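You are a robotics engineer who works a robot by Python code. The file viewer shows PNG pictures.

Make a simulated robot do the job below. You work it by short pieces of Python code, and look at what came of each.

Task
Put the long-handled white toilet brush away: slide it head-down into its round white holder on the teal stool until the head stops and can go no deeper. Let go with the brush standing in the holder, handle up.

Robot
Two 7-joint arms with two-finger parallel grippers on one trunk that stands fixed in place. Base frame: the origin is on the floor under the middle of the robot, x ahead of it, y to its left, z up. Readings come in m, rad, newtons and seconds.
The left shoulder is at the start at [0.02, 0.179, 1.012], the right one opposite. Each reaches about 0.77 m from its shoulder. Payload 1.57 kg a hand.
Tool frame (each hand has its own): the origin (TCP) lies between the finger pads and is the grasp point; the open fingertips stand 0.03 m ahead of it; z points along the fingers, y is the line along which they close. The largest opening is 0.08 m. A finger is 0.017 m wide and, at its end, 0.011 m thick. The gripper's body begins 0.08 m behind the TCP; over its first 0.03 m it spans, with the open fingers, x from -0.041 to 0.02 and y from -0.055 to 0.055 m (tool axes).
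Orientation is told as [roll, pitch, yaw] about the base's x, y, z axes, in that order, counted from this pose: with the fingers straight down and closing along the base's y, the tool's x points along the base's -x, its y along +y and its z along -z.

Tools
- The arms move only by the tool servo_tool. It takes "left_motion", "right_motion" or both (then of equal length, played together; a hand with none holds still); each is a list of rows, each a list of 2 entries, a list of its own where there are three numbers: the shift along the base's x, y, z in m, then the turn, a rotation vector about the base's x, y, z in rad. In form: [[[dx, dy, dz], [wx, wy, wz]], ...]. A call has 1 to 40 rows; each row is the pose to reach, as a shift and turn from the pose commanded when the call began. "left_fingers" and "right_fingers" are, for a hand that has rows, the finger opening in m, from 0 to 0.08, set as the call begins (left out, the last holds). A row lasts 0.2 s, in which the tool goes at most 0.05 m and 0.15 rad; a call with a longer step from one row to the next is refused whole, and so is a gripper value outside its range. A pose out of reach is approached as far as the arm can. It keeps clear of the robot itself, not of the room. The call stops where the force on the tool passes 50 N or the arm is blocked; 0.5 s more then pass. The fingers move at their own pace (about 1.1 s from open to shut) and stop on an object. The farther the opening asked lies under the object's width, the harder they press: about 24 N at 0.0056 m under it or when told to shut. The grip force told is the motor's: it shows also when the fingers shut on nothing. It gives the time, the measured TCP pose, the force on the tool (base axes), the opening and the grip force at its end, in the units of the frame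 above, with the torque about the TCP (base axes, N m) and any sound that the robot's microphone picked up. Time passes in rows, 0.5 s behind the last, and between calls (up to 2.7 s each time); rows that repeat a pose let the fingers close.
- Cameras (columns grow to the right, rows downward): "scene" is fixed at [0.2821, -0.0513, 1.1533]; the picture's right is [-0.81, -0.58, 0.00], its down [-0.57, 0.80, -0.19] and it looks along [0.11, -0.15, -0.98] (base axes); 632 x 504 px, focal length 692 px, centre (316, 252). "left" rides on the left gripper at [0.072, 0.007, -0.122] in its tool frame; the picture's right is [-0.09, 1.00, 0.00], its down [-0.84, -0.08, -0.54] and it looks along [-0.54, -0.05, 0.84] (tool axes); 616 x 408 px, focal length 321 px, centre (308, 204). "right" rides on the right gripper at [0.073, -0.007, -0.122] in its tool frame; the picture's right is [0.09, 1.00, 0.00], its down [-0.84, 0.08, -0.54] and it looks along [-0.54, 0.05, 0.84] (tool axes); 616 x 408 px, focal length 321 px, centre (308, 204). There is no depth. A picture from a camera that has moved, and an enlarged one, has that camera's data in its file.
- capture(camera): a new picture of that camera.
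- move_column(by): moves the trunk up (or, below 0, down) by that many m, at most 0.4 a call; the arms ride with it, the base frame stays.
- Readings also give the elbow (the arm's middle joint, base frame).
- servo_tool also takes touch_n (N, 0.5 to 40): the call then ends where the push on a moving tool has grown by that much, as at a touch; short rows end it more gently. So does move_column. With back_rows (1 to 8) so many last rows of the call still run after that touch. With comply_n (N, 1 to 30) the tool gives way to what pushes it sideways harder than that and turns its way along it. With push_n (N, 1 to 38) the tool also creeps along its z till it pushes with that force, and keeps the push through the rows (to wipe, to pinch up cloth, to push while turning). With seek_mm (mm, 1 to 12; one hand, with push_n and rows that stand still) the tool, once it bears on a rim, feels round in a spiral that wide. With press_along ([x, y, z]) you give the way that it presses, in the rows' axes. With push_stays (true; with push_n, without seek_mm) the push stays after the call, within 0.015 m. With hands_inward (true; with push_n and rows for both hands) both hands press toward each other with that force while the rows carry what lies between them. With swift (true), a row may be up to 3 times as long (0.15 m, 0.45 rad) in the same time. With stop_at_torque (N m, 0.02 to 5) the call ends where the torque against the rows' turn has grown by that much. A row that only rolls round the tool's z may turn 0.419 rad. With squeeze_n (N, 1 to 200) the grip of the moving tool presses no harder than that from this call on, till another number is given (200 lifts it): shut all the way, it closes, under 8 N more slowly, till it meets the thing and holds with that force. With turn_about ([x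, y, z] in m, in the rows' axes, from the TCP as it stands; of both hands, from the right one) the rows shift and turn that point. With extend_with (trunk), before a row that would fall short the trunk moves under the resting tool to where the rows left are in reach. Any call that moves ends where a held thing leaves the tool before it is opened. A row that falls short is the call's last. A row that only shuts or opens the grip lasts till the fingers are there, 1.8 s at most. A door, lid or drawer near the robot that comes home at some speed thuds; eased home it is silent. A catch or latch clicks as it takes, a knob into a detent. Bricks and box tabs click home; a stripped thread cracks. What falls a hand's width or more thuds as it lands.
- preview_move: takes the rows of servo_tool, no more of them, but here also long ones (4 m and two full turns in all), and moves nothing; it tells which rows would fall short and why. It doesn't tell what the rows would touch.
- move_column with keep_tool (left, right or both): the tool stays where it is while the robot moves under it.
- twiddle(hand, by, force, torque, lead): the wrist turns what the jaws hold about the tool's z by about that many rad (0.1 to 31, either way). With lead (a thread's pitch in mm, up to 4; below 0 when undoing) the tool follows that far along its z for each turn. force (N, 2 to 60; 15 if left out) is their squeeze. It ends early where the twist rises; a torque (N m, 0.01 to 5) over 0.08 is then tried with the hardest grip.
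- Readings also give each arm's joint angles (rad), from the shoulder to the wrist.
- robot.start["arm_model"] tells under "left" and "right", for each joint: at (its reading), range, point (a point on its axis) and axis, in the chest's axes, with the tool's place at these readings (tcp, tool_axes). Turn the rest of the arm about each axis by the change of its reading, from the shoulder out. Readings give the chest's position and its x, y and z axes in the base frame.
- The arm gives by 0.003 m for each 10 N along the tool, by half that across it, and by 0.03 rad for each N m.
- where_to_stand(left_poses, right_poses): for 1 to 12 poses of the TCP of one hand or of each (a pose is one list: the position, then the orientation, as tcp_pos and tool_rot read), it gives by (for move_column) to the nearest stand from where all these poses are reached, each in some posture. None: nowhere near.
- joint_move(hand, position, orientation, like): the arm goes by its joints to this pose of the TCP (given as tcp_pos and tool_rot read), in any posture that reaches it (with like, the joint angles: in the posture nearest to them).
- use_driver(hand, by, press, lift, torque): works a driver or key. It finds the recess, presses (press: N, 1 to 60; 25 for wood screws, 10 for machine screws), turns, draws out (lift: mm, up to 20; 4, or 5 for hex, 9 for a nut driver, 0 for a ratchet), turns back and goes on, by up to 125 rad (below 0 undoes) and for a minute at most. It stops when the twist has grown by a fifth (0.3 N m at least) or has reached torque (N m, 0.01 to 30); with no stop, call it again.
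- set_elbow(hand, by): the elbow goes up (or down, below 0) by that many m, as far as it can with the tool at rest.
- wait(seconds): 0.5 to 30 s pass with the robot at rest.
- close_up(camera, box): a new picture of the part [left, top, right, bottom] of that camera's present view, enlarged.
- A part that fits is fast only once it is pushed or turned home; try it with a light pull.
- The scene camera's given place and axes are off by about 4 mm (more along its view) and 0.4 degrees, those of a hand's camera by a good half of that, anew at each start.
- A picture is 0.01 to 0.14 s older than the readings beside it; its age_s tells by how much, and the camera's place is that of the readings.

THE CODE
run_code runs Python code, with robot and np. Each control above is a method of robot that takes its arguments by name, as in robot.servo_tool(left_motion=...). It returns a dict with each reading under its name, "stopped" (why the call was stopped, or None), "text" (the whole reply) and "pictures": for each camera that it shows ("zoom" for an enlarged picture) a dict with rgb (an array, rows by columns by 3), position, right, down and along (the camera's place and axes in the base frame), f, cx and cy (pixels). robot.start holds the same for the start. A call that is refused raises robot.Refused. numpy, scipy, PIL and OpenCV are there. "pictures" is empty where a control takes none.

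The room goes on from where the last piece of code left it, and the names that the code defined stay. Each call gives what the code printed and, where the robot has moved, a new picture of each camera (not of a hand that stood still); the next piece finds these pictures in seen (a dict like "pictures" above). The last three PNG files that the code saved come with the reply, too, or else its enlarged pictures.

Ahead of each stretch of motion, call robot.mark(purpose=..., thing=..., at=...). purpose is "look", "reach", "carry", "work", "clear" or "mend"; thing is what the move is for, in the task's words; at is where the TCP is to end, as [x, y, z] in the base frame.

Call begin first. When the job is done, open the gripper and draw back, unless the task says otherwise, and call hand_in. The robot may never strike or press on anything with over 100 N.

Request:
begin()

```text
The code runs in /workdir/runs/start0.
t: 0.0
left_tcp_pos: [0.2786, -0.0037, 0.6048]
left_tool_rot: [-0.001, 0.001, 0.0]
left_wrist_force: [-0.3, 0.3, 0.3]
left_torque: [0.0, 0.0, 0.04]
left_grip_width: 0.0799
left_gripper_force: 0.1
left_joint angles: [0.094, -0.063, -0.62, 1.895, 0.003, -2.009, 0.625]
left_elbow: [0.0705, 0.1468, 0.7261]
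right_tcp_pos: [0.2459, -0.3159, 0.5701]
right_tool_rot: [0.0, 0.0, 0.002]
right_wrist_force: [-0.4, 0.0, -0.7]
right_torque: [-0.03, 0.04, 0.03]
right_grip_width: 0.0799
right_gripper_force: 0.0
right_joint angles: [-0.223, 1.054, -0.304, 1.997, 0.866, -1.346, 0.531]
right_elbow: [0.0125, -0.4272, 0.8592]
trunk travel left (down, up): [-0.065, 0.505]
chest position: [0.0014, 0.0009, 1.0121]
chest axes: [[1.0, 0.0, 0.0], [0.0, 1.0, 0.0], [0.0, 0.0, 1.0]]
at 0 s; pictures: scene, right, left
```

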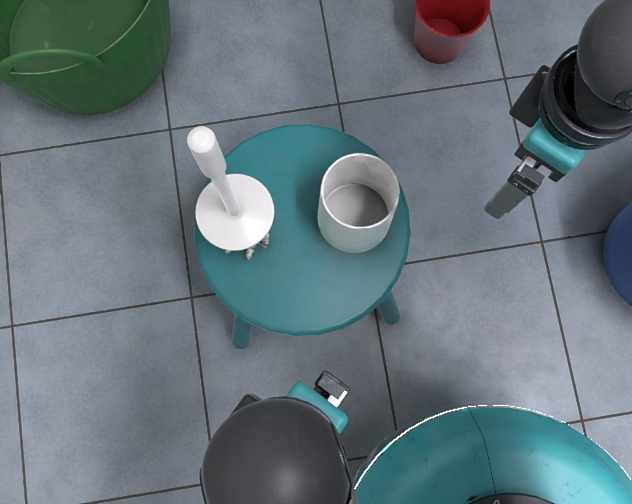

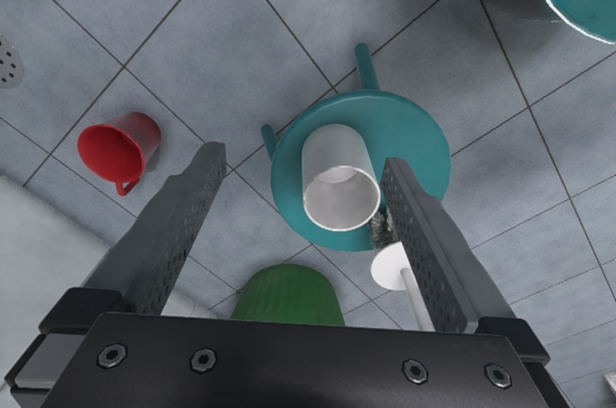

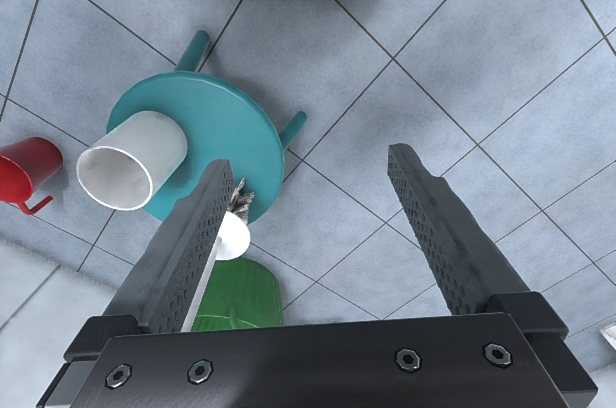

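```python
import numpy as np
from PIL import Image
S=robot.start
print(S.keys())
for k,p in S['pictures'].items():
    print(k,{a:(b if a!='rgb' else b.shape) for a,b in p.items()})
print(S['arm_model'])
z1=robot.close_up(camera='scene',box=[170,110,320,280])
z2=robot.close_up(camera='scene',box=[290,130,430,270])
for z in (z1,z2):
    print({a:(b if a!='rgb' else b.shape) for a,b in z['pictures']['zoom'].items()})
```

```text
dict_keys(['stopped', 'text', 't', 'left_tcp_pos', 'left_tool_rot', 'left_wrist_force', 'left_torque', 'left_grip_width', 'left_gripper_force', 'left_joint angles', 'left_elbow', 'right_tcp_pos', 'right_tool_rot', 'right_wrist_force', 'right_torque', 'right_grip_width', 'right_gripper_force', 'right_joint angles', 'right_elbow', 'trunk travel left (down, up)', 'chest position', 'chest axes', 'pictures', 'arm_model'])
scene {'position': array([ 0.2821, -0.0513,  1.1533]), 'right': array([-0.8116, -0.5842,  0.    ]), 'down': array([-0.5738,  0.7971, -0.1882]), 'along': array([ 0.11  , -0.1528, -0.9821]), 'f': 692.4, 'cx': 316.0, 'cy': 252.0, 'age_s': 0.08, 'rgb': (504, 632, 3)}
right {'position': array([ 0.1747, -0.3215,  0.6917]), 'right': array([-0.0931,  0.9956, -0.0023]), 'down': array([0.8358, 0.0794, 0.5433]), 'along': array([ 0.541 ,  0.0487, -0.8396]), 'f': 320.7, 'cx': 308.0, 'cy': 204.0, 'age_s': 0.05, 'rgb': (408, 616, 3)}
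left {'position': array([2.036e-01, 5.000e-04, 7.260e-01]), 'right': array([0.0917, 0.9958, 0.001 ]), 'down': array([ 0.8378, -0.0777,  0.5404]), 'along': array([ 0.5382, -0.0487, -0.8414]), 'f': 320.7, 'cx': 308.0, 'cy': 204.0, 'age_s': 0.021, 'rgb': (408, 616, 3)}
{'left': {'at': [0.0939, -0.06266, -0.62029, 1.89455, 0.00419, -2.00835, 0.625], 'range': [[-1.15192, 2.96706], [-0.40143, 2.56563], [-2.56563, 2.56563], [0.03491, 2.51327], [-2.86234, 2.86234], [-2.00713, 2.00713], [-3.00197, 3.00197]], 'point': [[0.02, 0.1132, 0.0], [0.02, 0.1792, 0.0], [0.0282, 0.1738, -0.0868], [0.0701, 0.1446, -0.2862], [0.1431, 0.0921, -0.2755], [0.2774, -0.0048, -0.1982], [0.2774, -0.0048, -0.2532]], 'axis': [[0.0, -1.0, 0.0], [0.9956, 0.0, 0.0938], [-0.0936, 0.0626, 0.9936], [-0.5835, -0.8121, -0.0038], [-0.735, 0.5301, -0.4228], [-0.5849, -0.8111, 0.0], [0.0009, -0.0007, 1.0]], 'slides': [False, False, False, False, False, False, False], 'tcp': [0.2773, -0.0047, -0.4082], 'tool_axes': [[-1.0, -0.0002, 0.0009], [-0.0002, 1.0, 0.0007], [-0.0009, 0.0007, -1.0]]}, 'right': {'at': [-0.22305, 1.05383, -0.30439, 1.99701, 0.86586, -1.34513, 0.53058], 'range': [[-1.15192, 2.96706], [-0.40143, 2.56563], [-2.56563, 2.56563], [0.03491, 2.51327], [-2.86234, 2.86234], [-2.00713, 2.00713], [-3.00197, 3.00197]], 'point': [[0.02, -0.1132, 0.0], [0.02, -0.1792, 0.0], [0.0104, -0.2552, -0.0421], [0.0129, -0.4282, -0.1535], [0.0925, -0.4063, -0.1907], [0.246, -0.316, -0.2317], [0.246, -0.316, -0.2867]], 'axis': [[0.0, -1.0, 0.0], [-0.9752, 0.0, 0.2213], [-0.1094, -0.8693, -0.482], [0.4758, -0.4715, 0.7425], [0.8399, 0.4943, -0.2243], [0.5073, -0.8618, 0.0004], [-0.0002, -0.0006, -1.0]], 'slides': [False, False, False, False, False, False, False], 'tcp': [0.246, -0.3161, -0.4417], 'tool_axes': [[-1.0, -0.0015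, 0.0002], [-0.0015, 1.0, -0.0006], [-0.0002, -0.0006, -1.0]]}}
{'position': array([ 0.2821, -0.0513,  1.1533]), 'right': array([-0.8116, -0.5842,  0.    ]), 'down': array([-0.5738,  0.7971, -0.1882]), 'along': array([ 0.11  , -0.1528, -0.9821]), 'f': 2052.7, 'cx': 526.5, 'cy': 421.0, 'age_s': 0.08, 'rgb': (504, 632, 3)}
{'position': array([ 0.2821, -0.0513,  1.1533]), 'right': array([-0.8116, -0.5842,  0.    ]), 'down': array([-0.5738,  0.7971, -0.1882]), 'along': array([ 0.11  , -0.1528, -0.9821]), 'f': 2492.5, 'cx': 157.6, 'cy': 439.2, 'age_s': 0.08, 'rgb': (504, 632, 3)}
at 0 s; pictures: 002_zoom.png, 003_zoom.png
```

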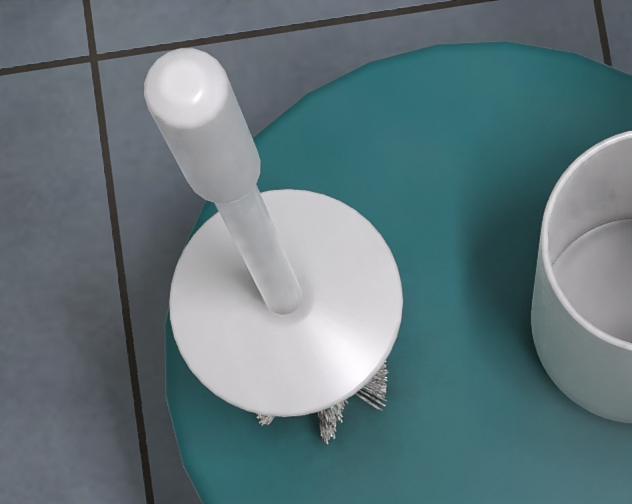

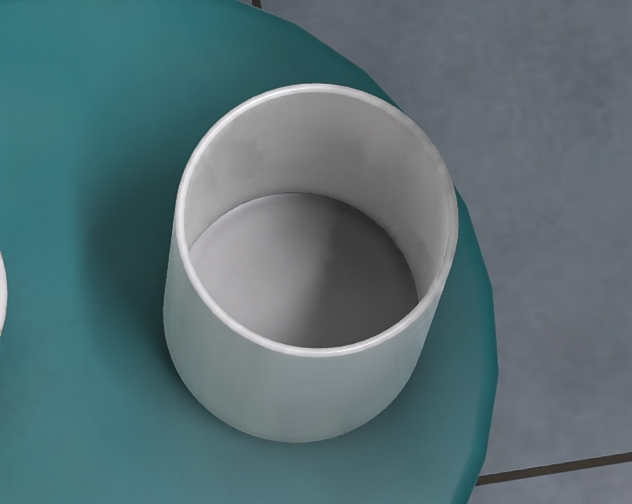

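```python
Z={}
Z['s_b']=z1['pictures']['zoom'];Z['s_h']=z2['pictures']['zoom']
Z['r_h']=robot.close_up(camera='right',box=[270,110,440,250])['pictures']['zoom']
Z['l_h']=robot.close_up(camera='left',box=[60,95,220,225])['pictures']['zoom']
Z['r_b']=robot.close_up(camera='right',box=[330,195,480,345])['pictures']['zoom']
Z['l_b']=robot.close_up(camera='left',box=[150,160,300,345])['pictures']['zoom']
for k,p in Z.items():
    Image.fromarray(p['rgb']).save(f'{k}.png')
    print(k,p['f'],p['cx'],p['cy'],p['rgb'].shape)
```

```text
s_b 2052.7 526.5 421.0 (504, 632, 3)
s_h 2492.5 157.6 439.2 (504, 632, 3)
r_h 934.5 171.0 273.9 (408, 616, 3)
l_h 1006.4 835.3 342.1 (408, 616, 3)
r_b 872.2 44.2 24.5 (408, 616, 3)
l_b 707.2 491.0 97.0 (408, 616, 3)
at 0 s; pictures: l_h.png, r_b.png, l_b.png
```

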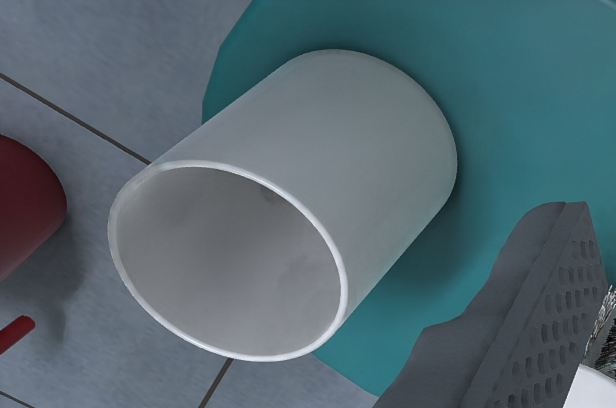

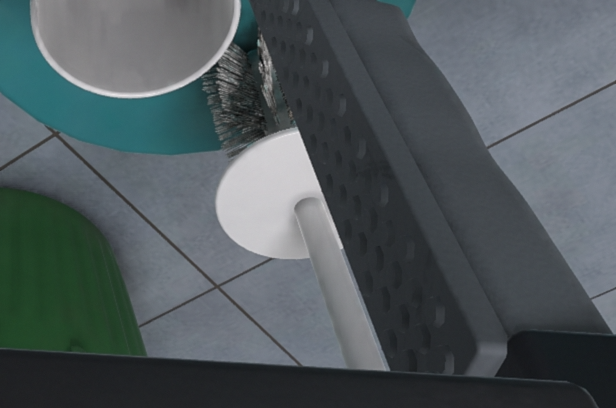

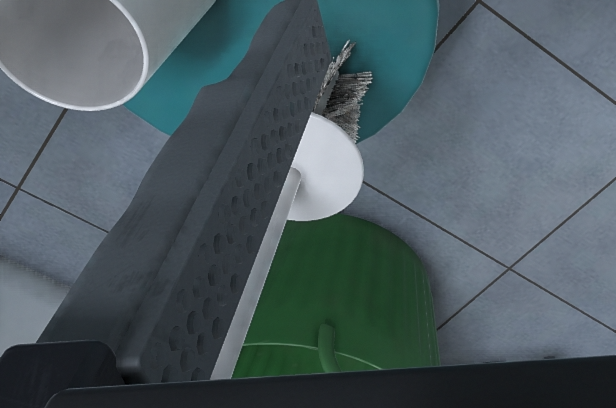

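View /workdir/runs/start0/r_h.png

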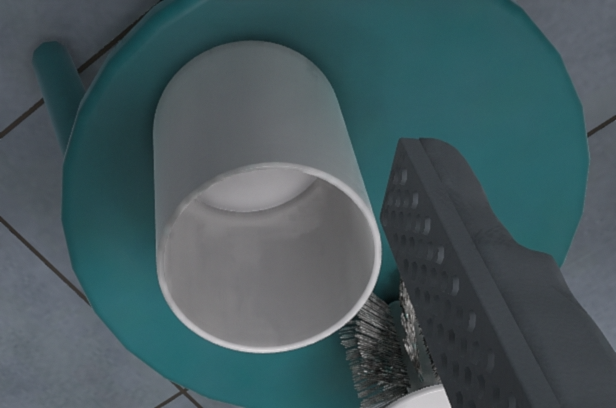

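```python
import cv2
from scipy.optimize import least_squares
P0=S['pictures']
def ray(p,u,v):
    d=np.array(p['along'])+np.array(p['right'])*(u-p['cx'])/p['f']+np.array(p['down'])*(v-p['cy'])/p['f']
    return np.array(p['position']),d/np.linalg.norm(d)
def proj(p,X):
    X=np.atleast_2d(X)-np.array(p['position'])
    z=X@np.array(p['along'])
    return np.c_[p['cx']+p['f']*(X@np.array(p['right']))/z,p['cy']+p['f']*(X@np.array(p['down']))/z]
def onz(p,u,v,z):
    o,d=ray(p,u,v);return o+d*(z-o[2])/d[2]
def tri(obs):
    A=np.zeros((3,3));b=np.zeros(3)
    for p,u,v in obs:
        o,d=ray(p,u,v);M=np.eye(3)-np.outer(d,d);A+=M;b+=M@o
    X=np.linalg.solve(A,b)
    return X,[np.linalg.norm(np.cross(X-ray(p,u,v)[0],ray(p,u,v)[1])) for p,u,v in obs]
def fitcirc(obs,x0):
    def res(x):
        r=[]
        for p,pts in obs:
            for u,v in pts:
                r.append(np.linalg.norm(onz(p,u,v,x[2])[:2]-x[:2])-x[3])
        return r
    s=least_squares(res,x0);return s.x,np.round(np.array(s.fun)*1000,1)
rim=[(Z['s_h'],[(318,83),(458,222),(320,357),(175,215)]),
     (Z['r_h'],[(275,162),(382,255),(262,353),(157,265)]),
     (Z['l_h'],[(185,160),(349,290),(272,362),(108,228)])]
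print('rim',fitcirc(rim,[.36,-.26,.37,.045]))
base=[(Z['s_h'],[(163,315),(296,443),(200,403),(385,405)]),
     (Z['r_h'],[(248,40),(170,80),(315,66)]),
     (Z['l_h'],[(335,49),(457,165),(420,87)])]
print('base',fitcirc(base,[.36,-.26,.25,.045]))
disc=[(Z['s_b'],[(288,189),(403,298),(285,416),(170,300)]),
      (Z['r_b'],[(216,203),(290,259),(290,128),(240,243)]),
      (Z['l_b'],[(364,172),(303,221),(315,113)])]
print('disc',fitcirc(disc,[.47,-.16,.37,.045]))
stool=[(P0['scene'],[(300,124),(410,225),(303,335),(195,235)]),
       (P0['right'],[(365,90),(451,165),(350,251),(271,175)]),
       (P0['left'],[(185,71),(284,160),(110,112),(262,215)])]
print('stool',fitcirc(stool,[.42,-.2,.25,.14]))
print('shaft at disc',tri([(Z['s_b'],284,299),(Z['r_b'],311,208),(Z['l_b'],291,175)]))
for z in (.55,.6,.62,.65,.7):print(z,onz(Z['s_b'],186,87,z))
```

```text
rim (array([ 0.37387482, -0.26231012,  0.36707402,  0.04624457]), array([-0.4,  3.1,  1. , -3.1, -1.2, -1.1,  1.1,  0.7, -0.8,  2.2,  0.9,
       -2.2]))
base (array([ 0.37348051, -0.26236532,  0.23371112,  0.04857174]), array([-1.5,  1.4, -0.7,  2.2, -1.4,  0.7, -2.2, -0.8,  2.3, -0. ]))
disc (array([ 0.47664988, -0.15701657,  0.36339298,  0.04732184]), array([-0.7, -0.1, -1.3, -2.2,  0.7,  0.5, -0.2,  0.2,  2.1,  0.4,  0.5]))
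stool (array([ 0.42406046, -0.21229981,  0.22539475,  0.1486485 ]), array([ 0. ,  1.7, -0.2, -3.4, -0.5, -2.4,  1.7, -1. ,  1. ,  2.8, -1.1,
        1.4]))
shaft at disc (array([ 0.47835626, -0.1563064 ,  0.36941972]), [np.float64(0.0026113286543080903), np.float64(0.001948535497181247), np.float64(0.002470081452706979)])
0.55 [ 0.49640935 -0.16897741  0.55      ]
0.6 [ 0.47864792 -0.1592246   0.6       ]
0.62 [ 0.47154335 -0.15532347  0.62      ]
0.65 [ 0.4608865  -0.14947179  0.65      ]
0.7 [ 0.44312507 -0.13971898  0.7       ]
at 0 s; pictures: none, as the robot has not moved
```

```python
def circ(c,r,n=120):
    t=np.linspace(0,2*np.pi,n,endpoint=False)
    return np.c_[c[0]+r*np.cos(t),c[1]+r*np.sin(t),np.full(n,c[2])]
def overlay(p,curves,name,s=2):
    im=cv2.resize(p['rgb'],None,fx=s,fy=s,interpolation=cv2.INTER_CUBIC).copy()
    for X in curves:
        for u,v in proj(p,X):
            if abs(u)<5000 and abs(v)<5000: cv2.circle(im,(int(round((u)*s)),int(round((v)*s))),1,(255,0,0),-1)
    Image.fromarray(im).save(name)
cur=[circ([.3739,-.2623,.367],.0462),circ([.3735,-.2624,.2337],.0486),circ([.4766,-.157,.3634],.0473)]
for k in ('s_h','r_h','l_h'):overlay(Z[k],cur,'o_'+k+'.png')
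```

```text
at 0 s; pictures: o_s_h.png, o_r_h.png, o_l_h.png
```

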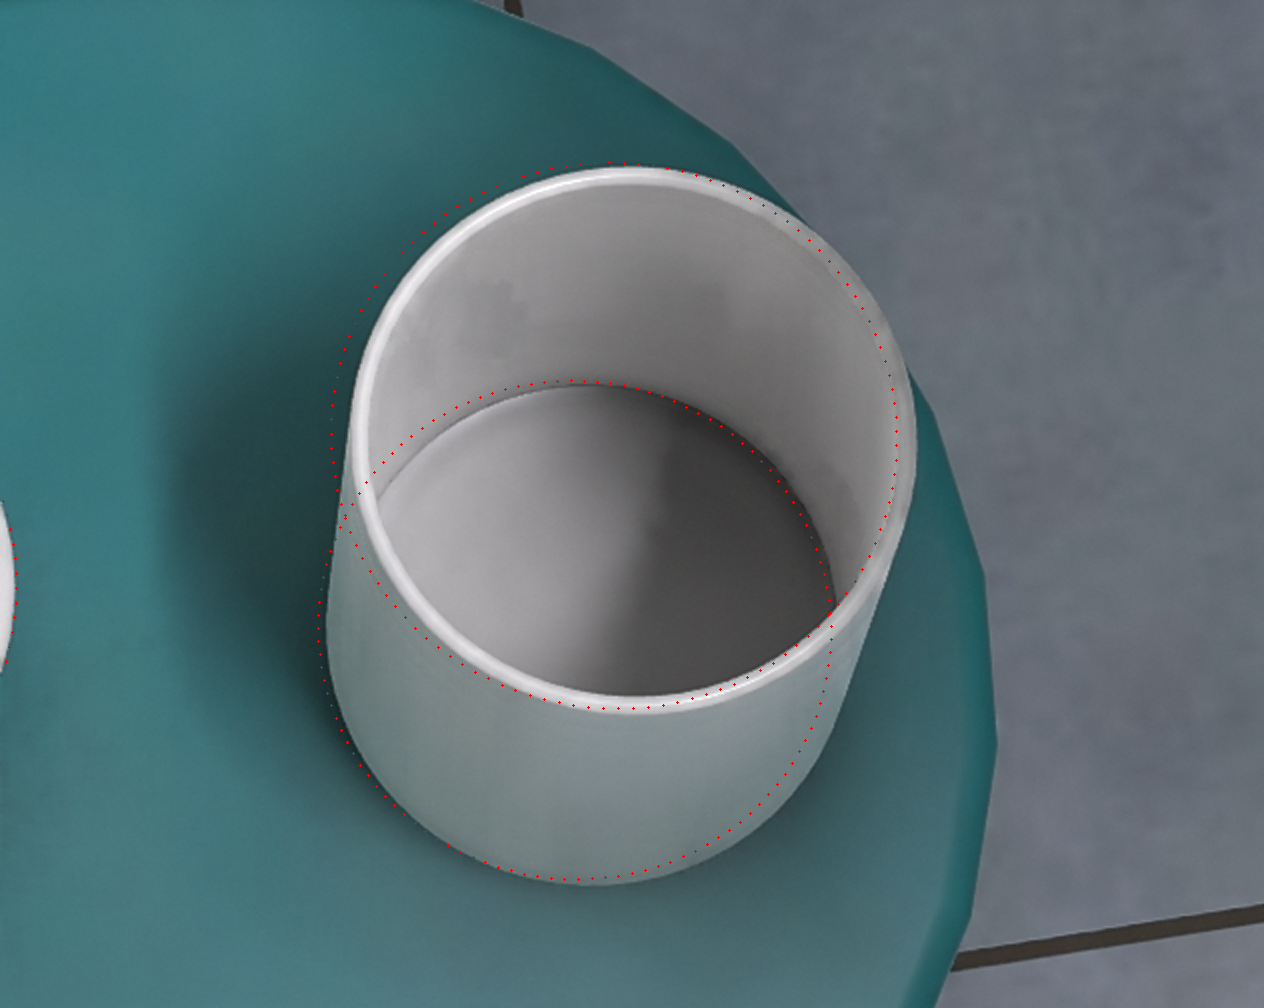

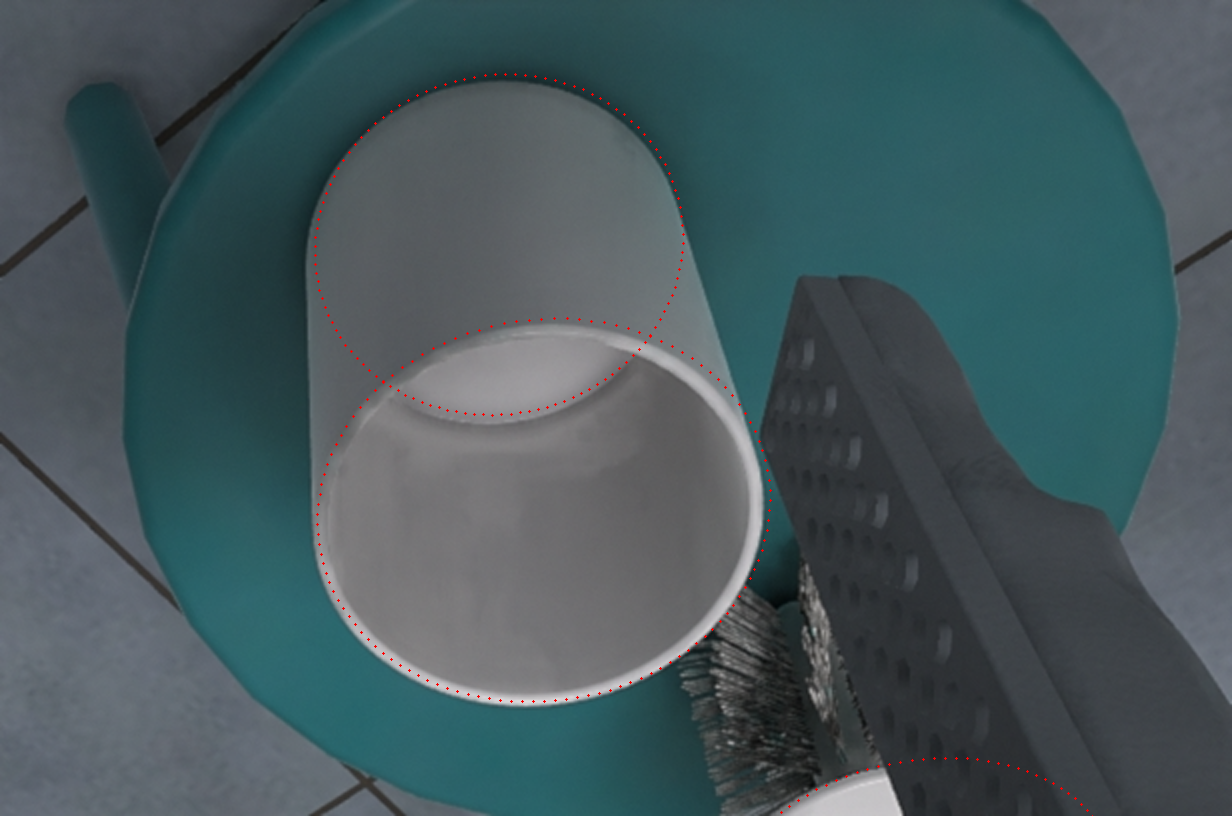

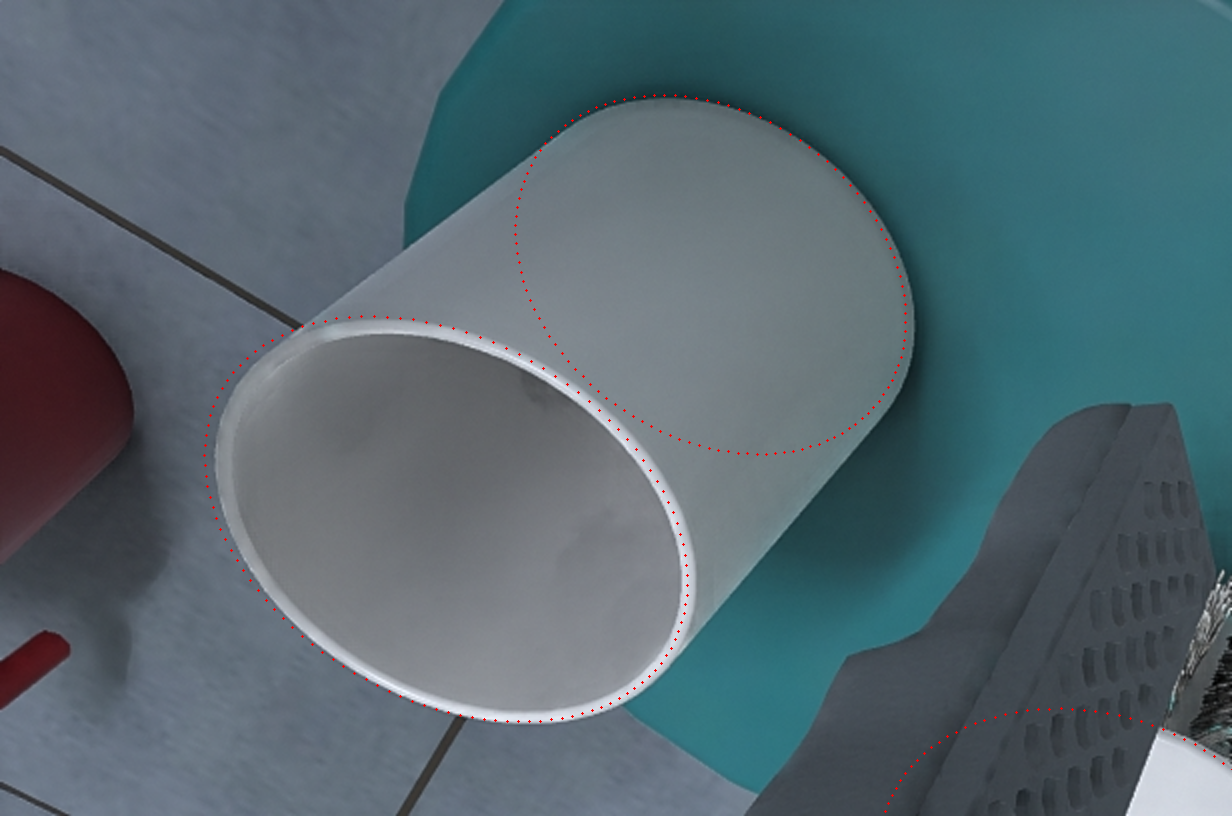

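```python
bx,by=.4772,-.1568
cur=[circ([bx,by,.3634],.0473),circ([bx,by,.6],.012,40),circ([bx,by,.5],.012,40),circ([bx,by,.25],.04,60),circ([bx,by,.31],.04,60),np.c_[np.full(60,bx),np.full(60,by),np.linspace(.228,.6,60)]]
for k in ('s_b','r_b','l_b'):overlay(Z[k],cur,'o_'+k+'.png')
p0=np.array(S['right_tcp_pos'])
W=[[.40,-.21,.66],[bx,by,.66],[bx,by,.57],[bx,by,.735],[.374,-.262,.735],[.374,-.262,.57]]
print(robot.preview_move(right_motion=[[list(np.array(w)-p0),[0,0,0]] for w in W])['text'])
```

```text
every row is in reach
at 0 s; pictures: scene, o_s_b.png, o_r_b.png, o_l_b.png
```

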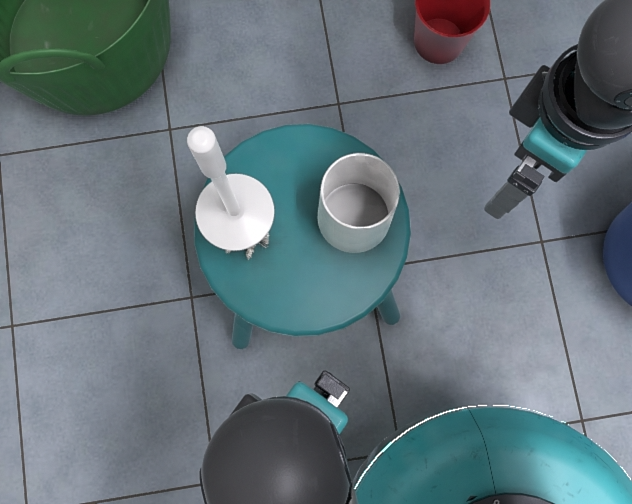

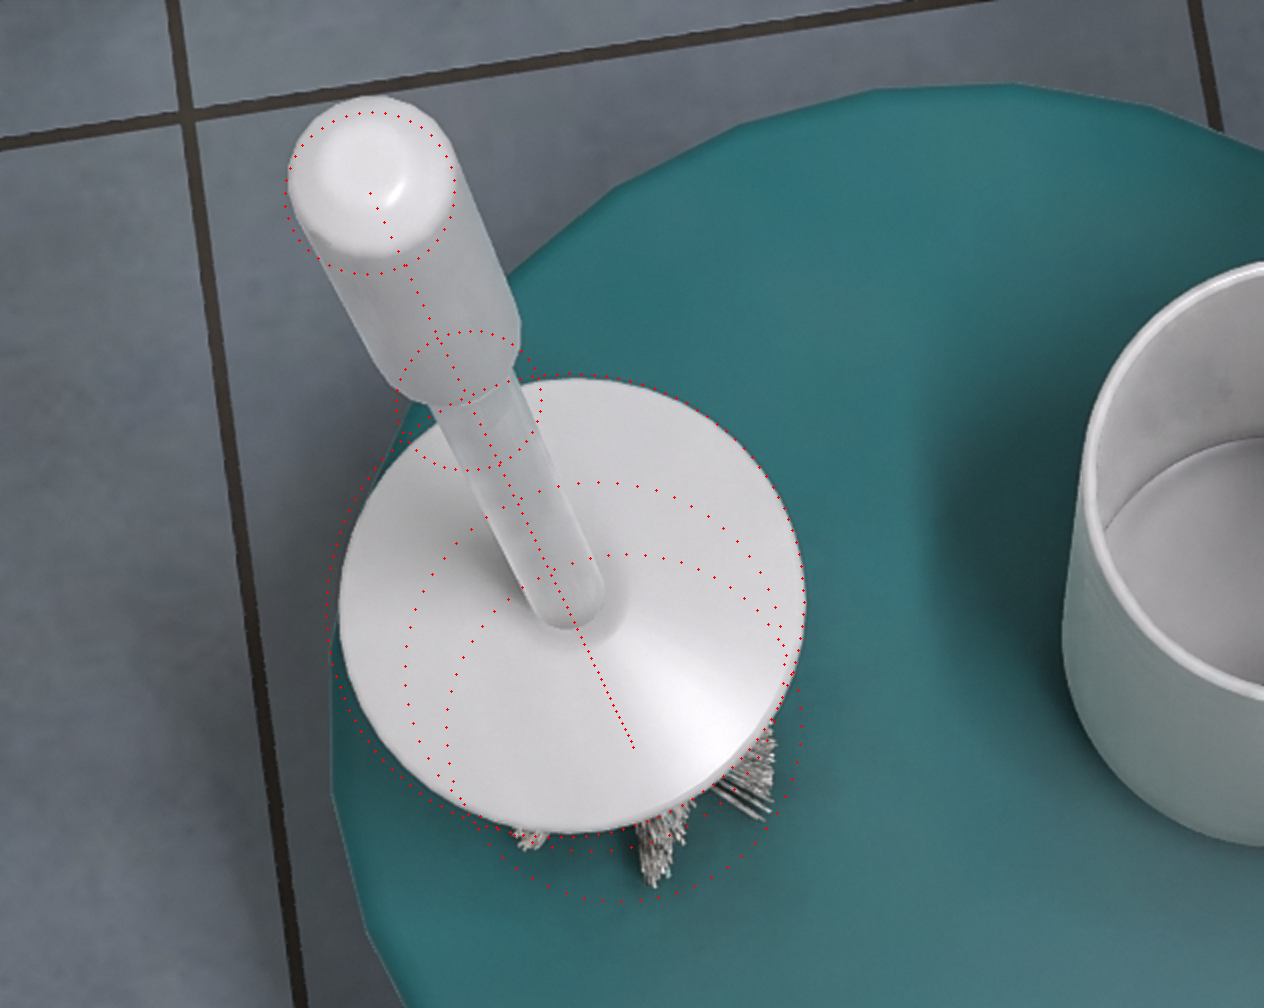

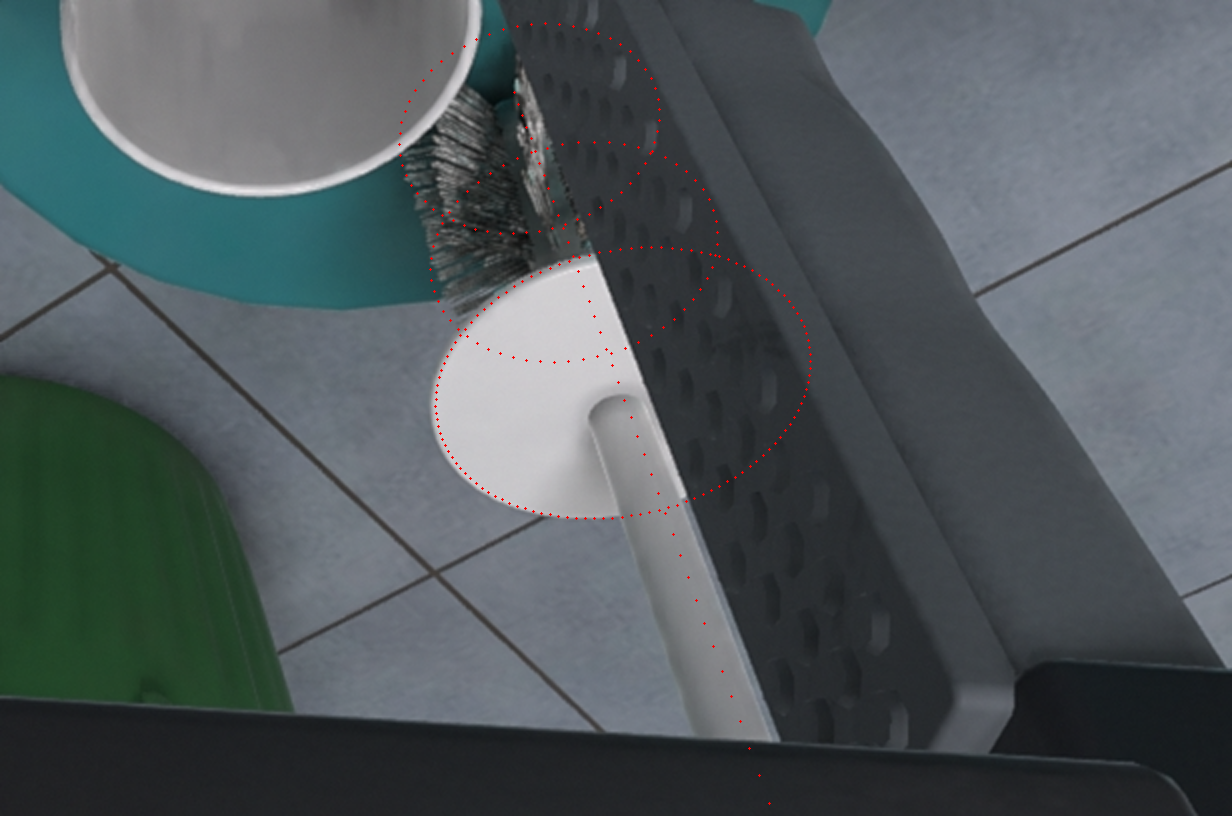

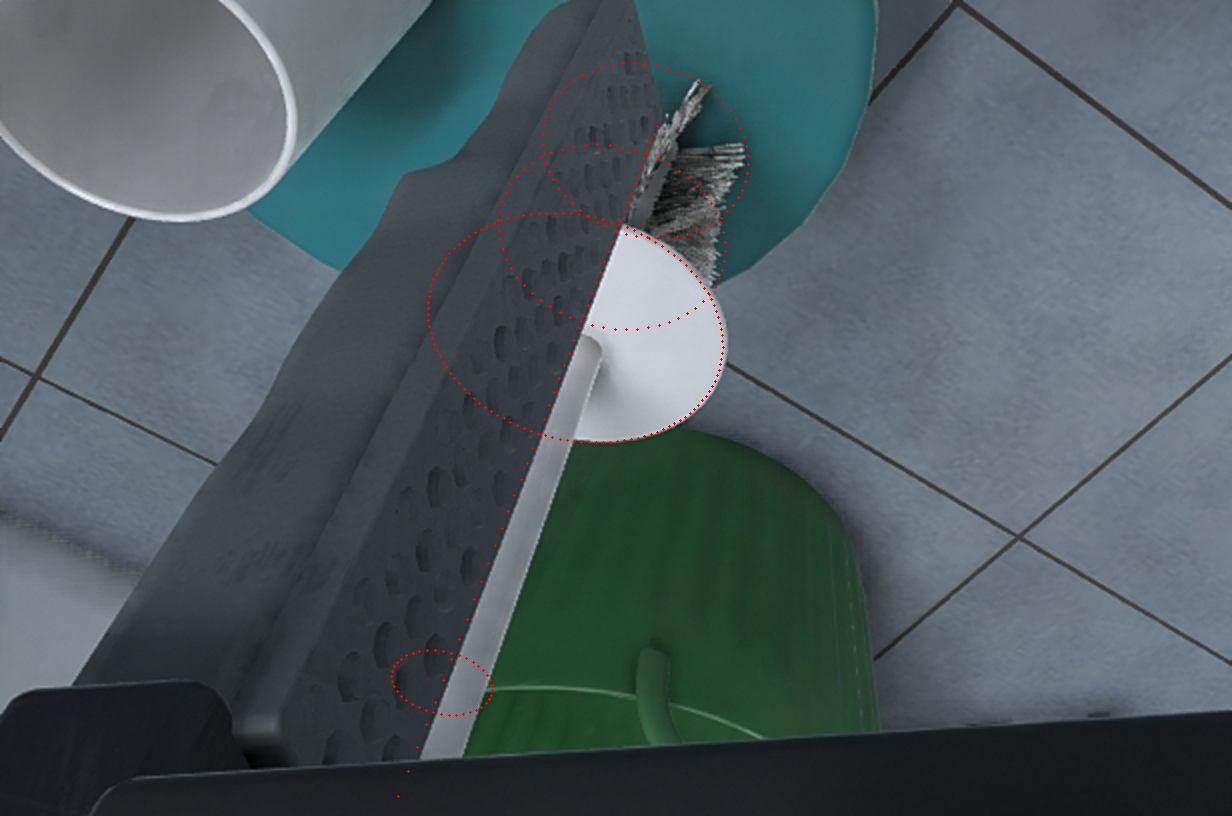

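```python
def bez(ctrl,n,ease=True):
    from math import comb
    C=np.array(ctrl,float);m=len(C)-1
    t=np.linspace(0,1,400)
    B=sum(comb(m,i)*(t**i*(1-t)**(m-i))[:,None]*C[i] for i in range(m+1))
    s=np.r_[0,np.cumsum(np.linalg.norm(np.diff(B,axis=0),axis=1))]
    u=np.arange(1,n+1)/n
    if ease:u=0.35*u+0.65*(0.5-0.5*np.cos(np.pi*u))
    return np.array([[np.interp(x*s[-1],s,B[:,k]) for k in range(3)] for x in u]),u
cmd=p0.copy()
tgt=np.array([bx,by,.672])
pts,u=bez([p0,[.29,-.285,.69],[.42,-.195,.70],tgt],11)
print(np.round(pts,3))
robot.mark(purpose='reach',thing='toilet brush',at=[bx,by,.575])
r=robot.servo_tool(right_motion=[[list(p-cmd),[0,0,0]] for p in pts],right_fingers=0.06)
cmd=tgt.copy()
print(r['text'])
```

```text
[[ 0.251 -0.312  0.583]
 [ 0.261 -0.305  0.603]
 [ 0.278 -0.294  0.625]
 [ 0.301 -0.278  0.647]
 [ 0.329 -0.258  0.665]
 [ 0.361 -0.236  0.678]
 [ 0.393 -0.214  0.684]
 [ 0.422 -0.194  0.685]
 [ 0.447 -0.177  0.682]
 [ 0.466 -0.165  0.677]
 [ 0.477 -0.157  0.672]]
t: 2.6
left_tcp_pos: [0.2785, -0.0037, 0.6048]
left_tool_rot: [0.001, 0.001, 0.0]
left_wrist_force: [0.6, 1.0, -0.7]
left_torque: [0.02, -0.02, -0.02]
left_grip_width: 0.0799
left_gripper_force: 0.0
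left_joint angles: [0.094, -0.063, -0.621, 1.894, 0.003, -2.009, 0.625]
left_elbow: [0.0705, 0.1468, 0.7261]
right_tcp_pos: [0.4762, -0.155, 0.6717]
right_tool_rot: [0.0, 0.002, 0.002]
right_wrist_force: [0.2, -0.1, -0.1]
right_torque: [0.02, 0.02, 0.01]
right_grip_width: 0.0598
right_gripper_force: 0.0
right_joint angles: [0.876, 0.443, -0.824, 1.328, 0.866, -1.747, 0.579]
right_elbow: [0.2422, -0.2846, 0.8522]
right joints allow a turn about the tool's z of: [3.142, -3.665]
trunk travel left (down, up): [-0.065, 0.505]
chest position: [0.0014, 0.0009, 1.0122]
chest axes: [[1.0, 0.0, 0.0], [0.0, 1.0, 0.0], [0.0, 0.0, 1.0]]
at 3 s; pictures: scene, right
```

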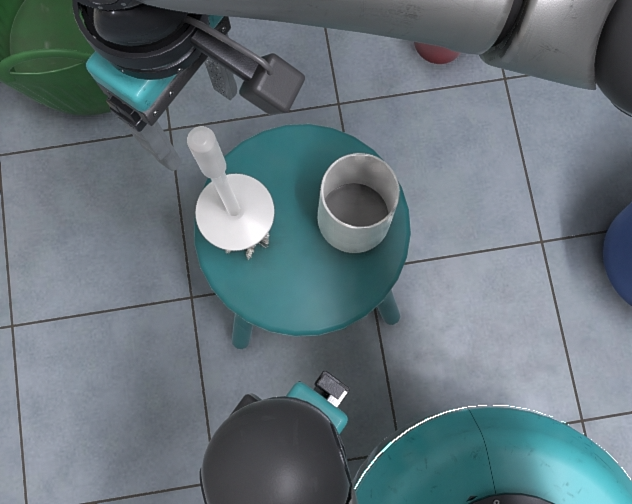

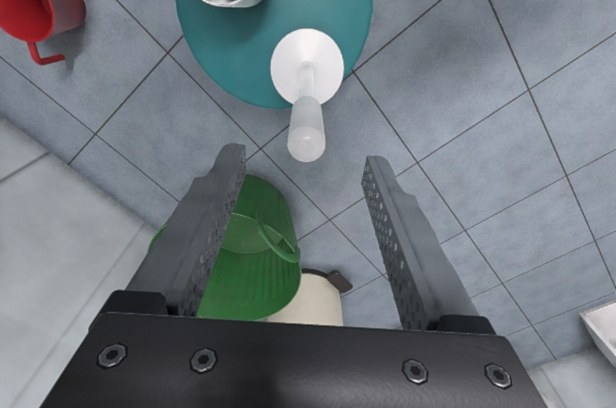

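```python
P1=dict(seen)
Z['r1']=robot.close_up(camera='right',box=[200,20,420,190])['pictures']['zoom']
Z['s1']=robot.close_up(camera='scene',box=[120,50,280,190])['pictures']['zoom']
tp=np.array(r['right_tcp_pos'])
def tips(tp,w):
    return np.array([[tp[0]+dx,tp[1]+s*w/2,tp[2]-.03] for s in (-1,1) for dx in np.linspace(-.0085,.0085,9)])
cur=[circ([bx,by,.3634],.0465),circ([bx,by,.606],.012,40),circ([bx,by,.54],.012,40),np.c_[np.full(60,bx),np.full(60,by),np.linspace(.228,.612,60)],tips(tp,.0598)]
overlay(Z['r1'],cur,'o1.png');overlay(Z['s1'],cur,'o2.png')
```

```text
at 3 s; pictures: o1.png, o2.png
```

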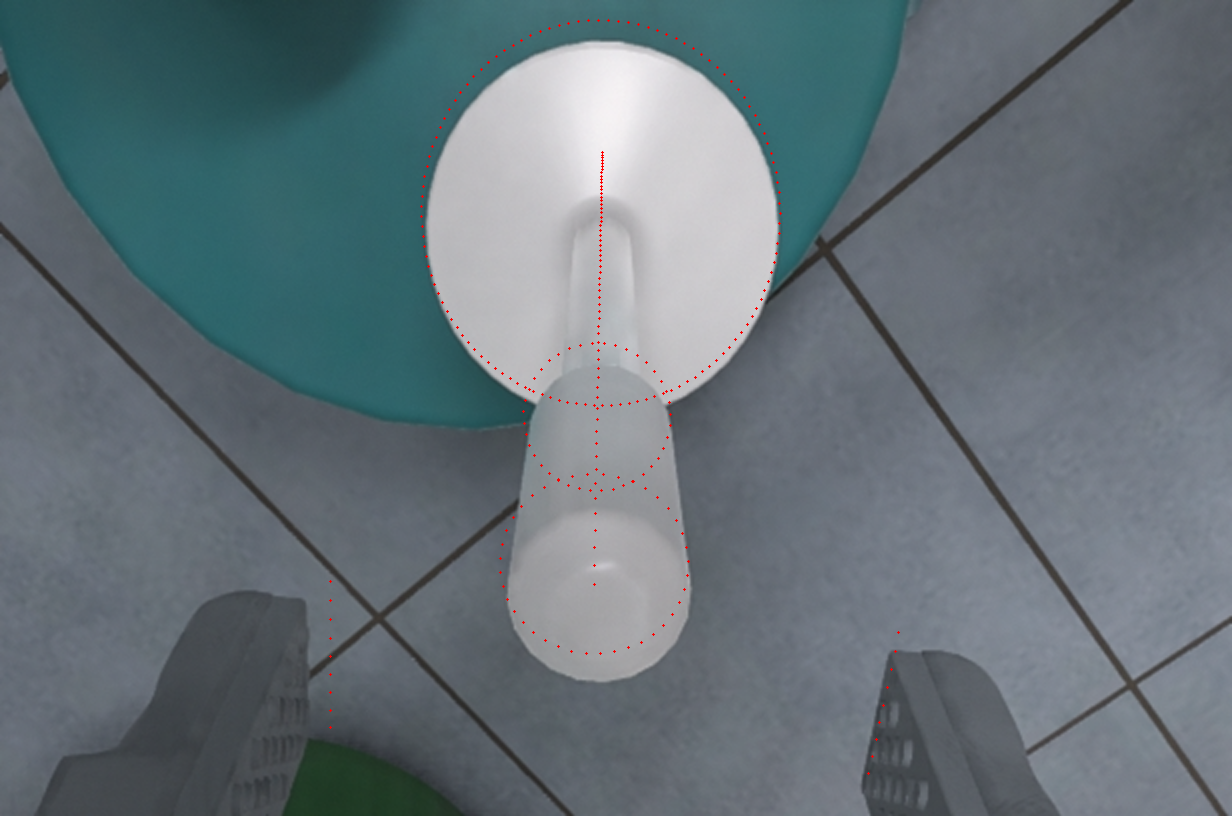

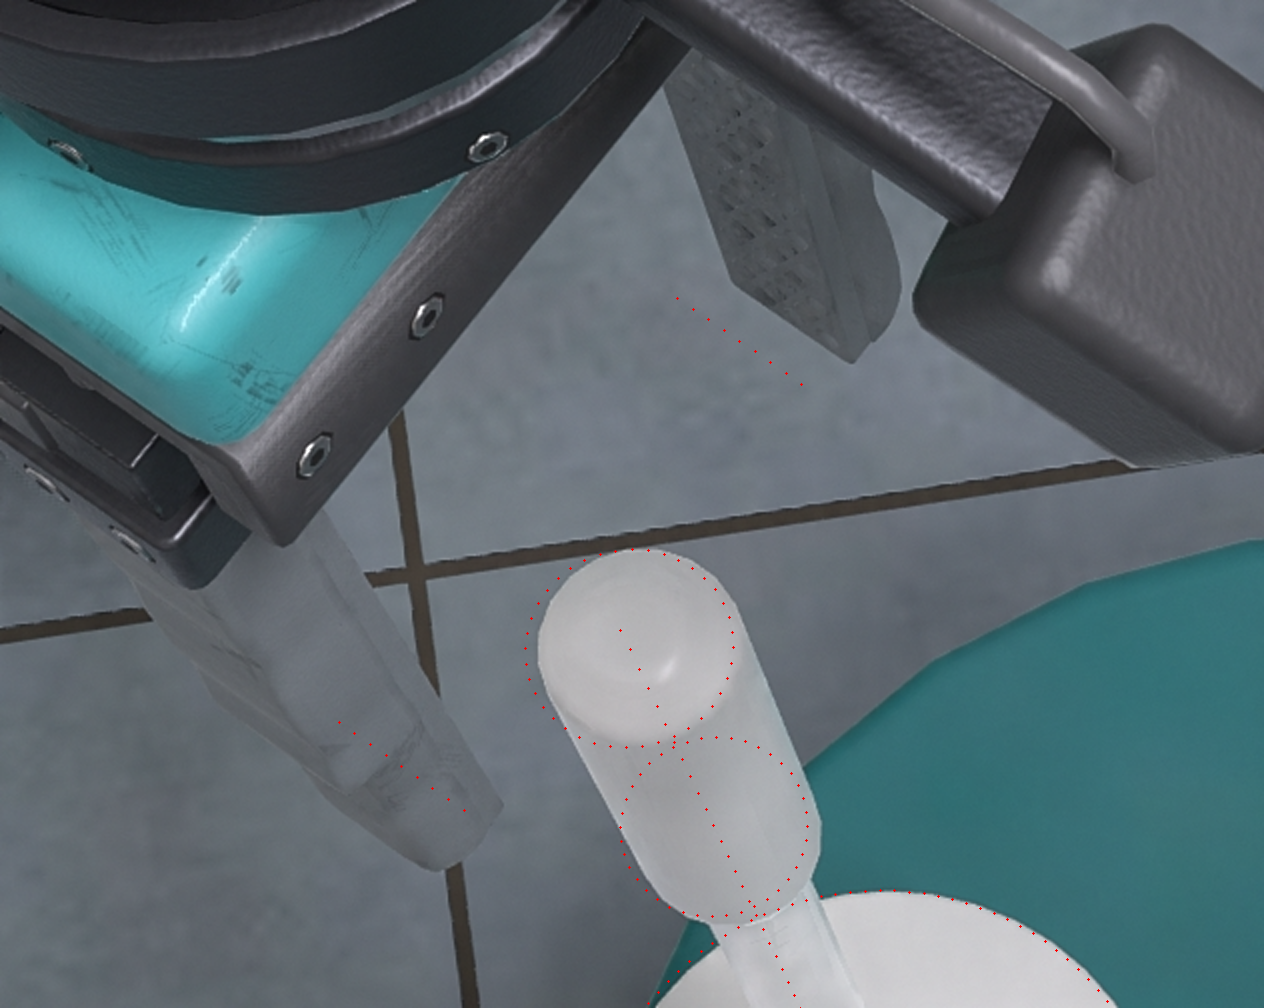

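```python
tgt=cmd+np.array([.0025,.0005,-.102])
pts,u=bez([cmd,tgt],5)
robot.mark(purpose='reach',thing='toilet brush',at=list(tgt))
r=robot.servo_tool(right_motion=[[list(p-cmd),[0,0,0]] for p in pts],right_fingers=0.05)
cmd=tgt.copy()
print(r['stopped'],r['right_tcp_pos'],r['right_wrist_force'])
P2=r['pictures']
if r['stopped'] is None and np.linalg.norm(r['right_wrist_force'])<3:
    r=robot.servo_tool(right_motion=[[[0,0,0],[0,0,0]]],right_fingers=0.0)
    print(r['text'])
```

```text
None [0.4801, -0.1556, 0.5703] [0.4, 0.9, 0.3]
t: 4.7
left_tcp_pos: [0.2786, -0.0036, 0.6048]
left_tool_rot: [-0.001, 0.001, 0.0]
left_wrist_force: [0.3, -0.1, 0.1]
left_mean force: [0.4, 0.14, 0.12]
left_torque: [0.01, -0.02, 0.01]
left_grip_width: 0.0799
left_gripper_force: 0.0
left_joint angles: [0.094, -0.063, -0.62, 1.894, 0.003, -2.007, 0.625]
left_elbow: [0.0705, 0.1468, 0.7261]
right_tcp_pos: [0.4801, -0.1556, 0.5703]
right_tool_rot: [-0.001, 0.003, 0.003]
right_wrist_force: [-0.5, 0.6, 1.0]
right_mean force: [0.04, 0.15, 0.08]
right_torque: [0.01, 0.02, -0.01]
right_grip_width: 0.0233
right_gripper_force: 23.3
right_joint angles: [0.796, 0.34, -0.871, 1.019, 0.778, -1.466, 0.454]
right_elbow: [0.2313, -0.2543, 0.8271]
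right joints allow a turn about the tool's z of: [3.142, -3.491]
trunk travel left (down, up): [-0.065, 0.505]
chest position: [0.0014, 0.0009, 1.0122]
chest axes: [[1.0, 0.0, 0.0], [0.0, 1.0, 0.0], [0.0, 0.0, 1.0]]
at 5 s; pictures: scene, right
```

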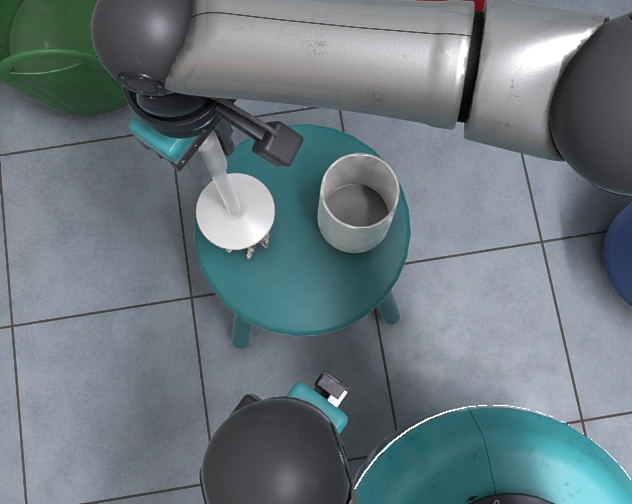

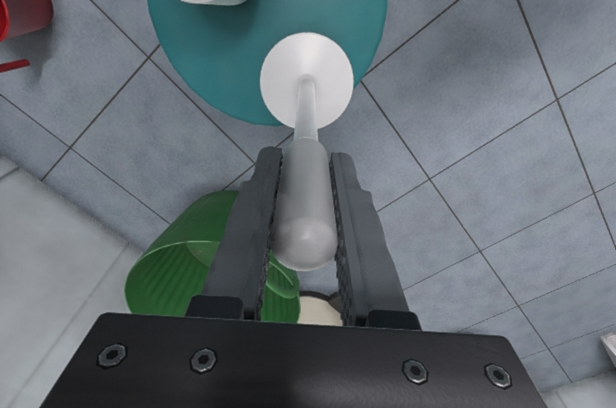

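```python
P3=dict(seen)
Z['r3']=robot.close_up(camera='right',box=[200,20,420,190])['pictures']['zoom']
g=cmd.copy()
d=np.array([-.104,-.1055,0]);up=np.array([0,0,1.])
tgt=cmd+d+up*.16
pts,u=bez([cmd,cmd+up*.15,cmd+up*.21,cmd+d*.7+up*.19,tgt],12)
print(np.round(np.c_[np.linalg.norm((pts-cmd)[:,:2],axis=1),(pts-cmd)[:,2]],3))
robot.mark(purpose='carry',thing='toilet brush',at=list(g+d+up*.005))
r=robot.servo_tool(right_motion=[[list(p-cmd),[0,0,0]] for p in pts])
cmd=tgt.copy()
print(r['text'])
```

```text
[[0.    0.012]
 [0.    0.031]
 [0.    0.055]
 [0.002 0.084]
 [0.005 0.117]
 [0.015 0.15 ]
 [0.037 0.175]
 [0.068 0.184]
 [0.097 0.181]
 [0.121 0.174]
 [0.138 0.166]
 [0.148 0.16 ]]
t: 7.5
left_tcp_pos: [0.2786, -0.0037, 0.6048]
left_tool_rot: [-0.001, 0.002, 0.0]
left_wrist_force: [-0.4, -0.1, 0.1]
left_torque: [0.03, 0.04, 0.02]
left_grip_width: 0.0799
left_gripper_force: 0.0
left_joint angles: [0.094, -0.063, -0.62, 1.897, 0.003, -2.011, 0.625]
left_elbow: [0.0703, 0.1456, 0.7237]
right_tcp_pos: [0.3753, -0.2622, 0.7311]
right_tool_rot: [-0.001, 0.003, 0.003]
right_wrist_force: [-0.3, -0.5, -1.4]
right_torque: [-0.01, -0.01, -0.03]
right_grip_width: 0.0232
right_gripper_force: 24.0
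right_joint angles: [0.857, 1.042, -0.911, 1.904, 1.258, -1.696, 0.724]
right_elbow: [0.1567, -0.4201, 0.9164]
right joints allow a turn about the tool's z of: [2.443, -3.665]
trunk travel left (down, up): [-0.065, 0.505]
chest position: [0.0004, -0.0007, 1.012]
chest axes: [[1.0, 0.0, -0.0001], [0.0, 1.0, 0.0], [0.0001, 0.0, 1.0]]
at 8 s; pictures: scene, right, 017_zoom.png
```

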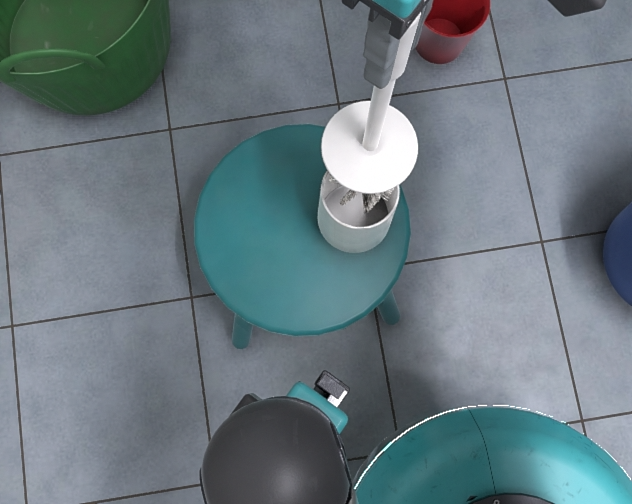

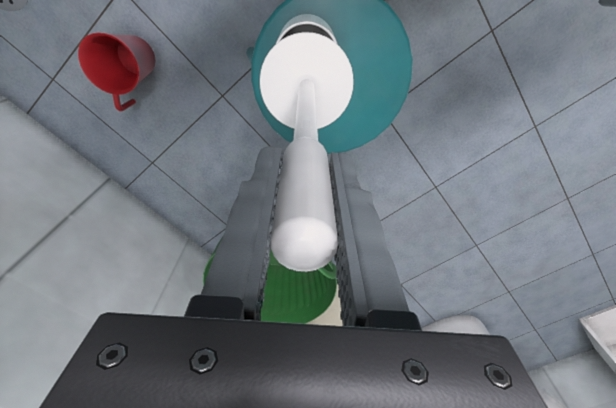

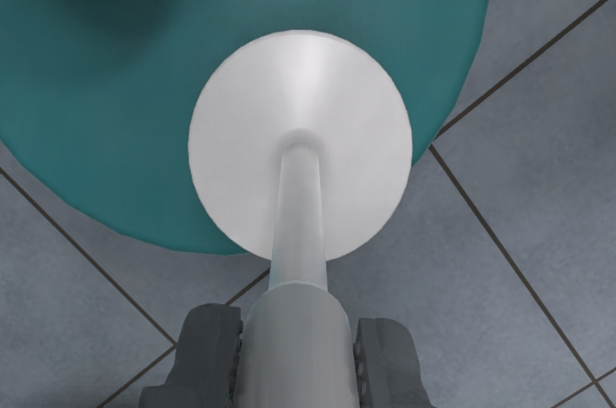

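```python
Z['s4']=robot.close_up(camera='scene',box=[280,90,460,260])['pictures']['zoom']
Z['r4']=robot.close_up(camera='right',box=[220,0,400,130])['pictures']['zoom']
Z['l4']=robot.close_up(camera='left',box=[0,100,260,310])['pictures']['zoom']
hx,hy=.3739,-.2623
cur=[circ([hx,hy,.367],.0462),circ([hx,hy,.3634+.161],.046),circ([hx,hy,.25+.161],.038,50),np.c_[np.full(60,hx),np.full(60,hy),np.linspace(.389,.77,60)]]
for k in ('s4','r4','l4'):overlay(Z[k],cur,'o_'+k+'.png')
```

```text
at 8 s; pictures: o_s4.png, o_r4.png, o_l4.png
```

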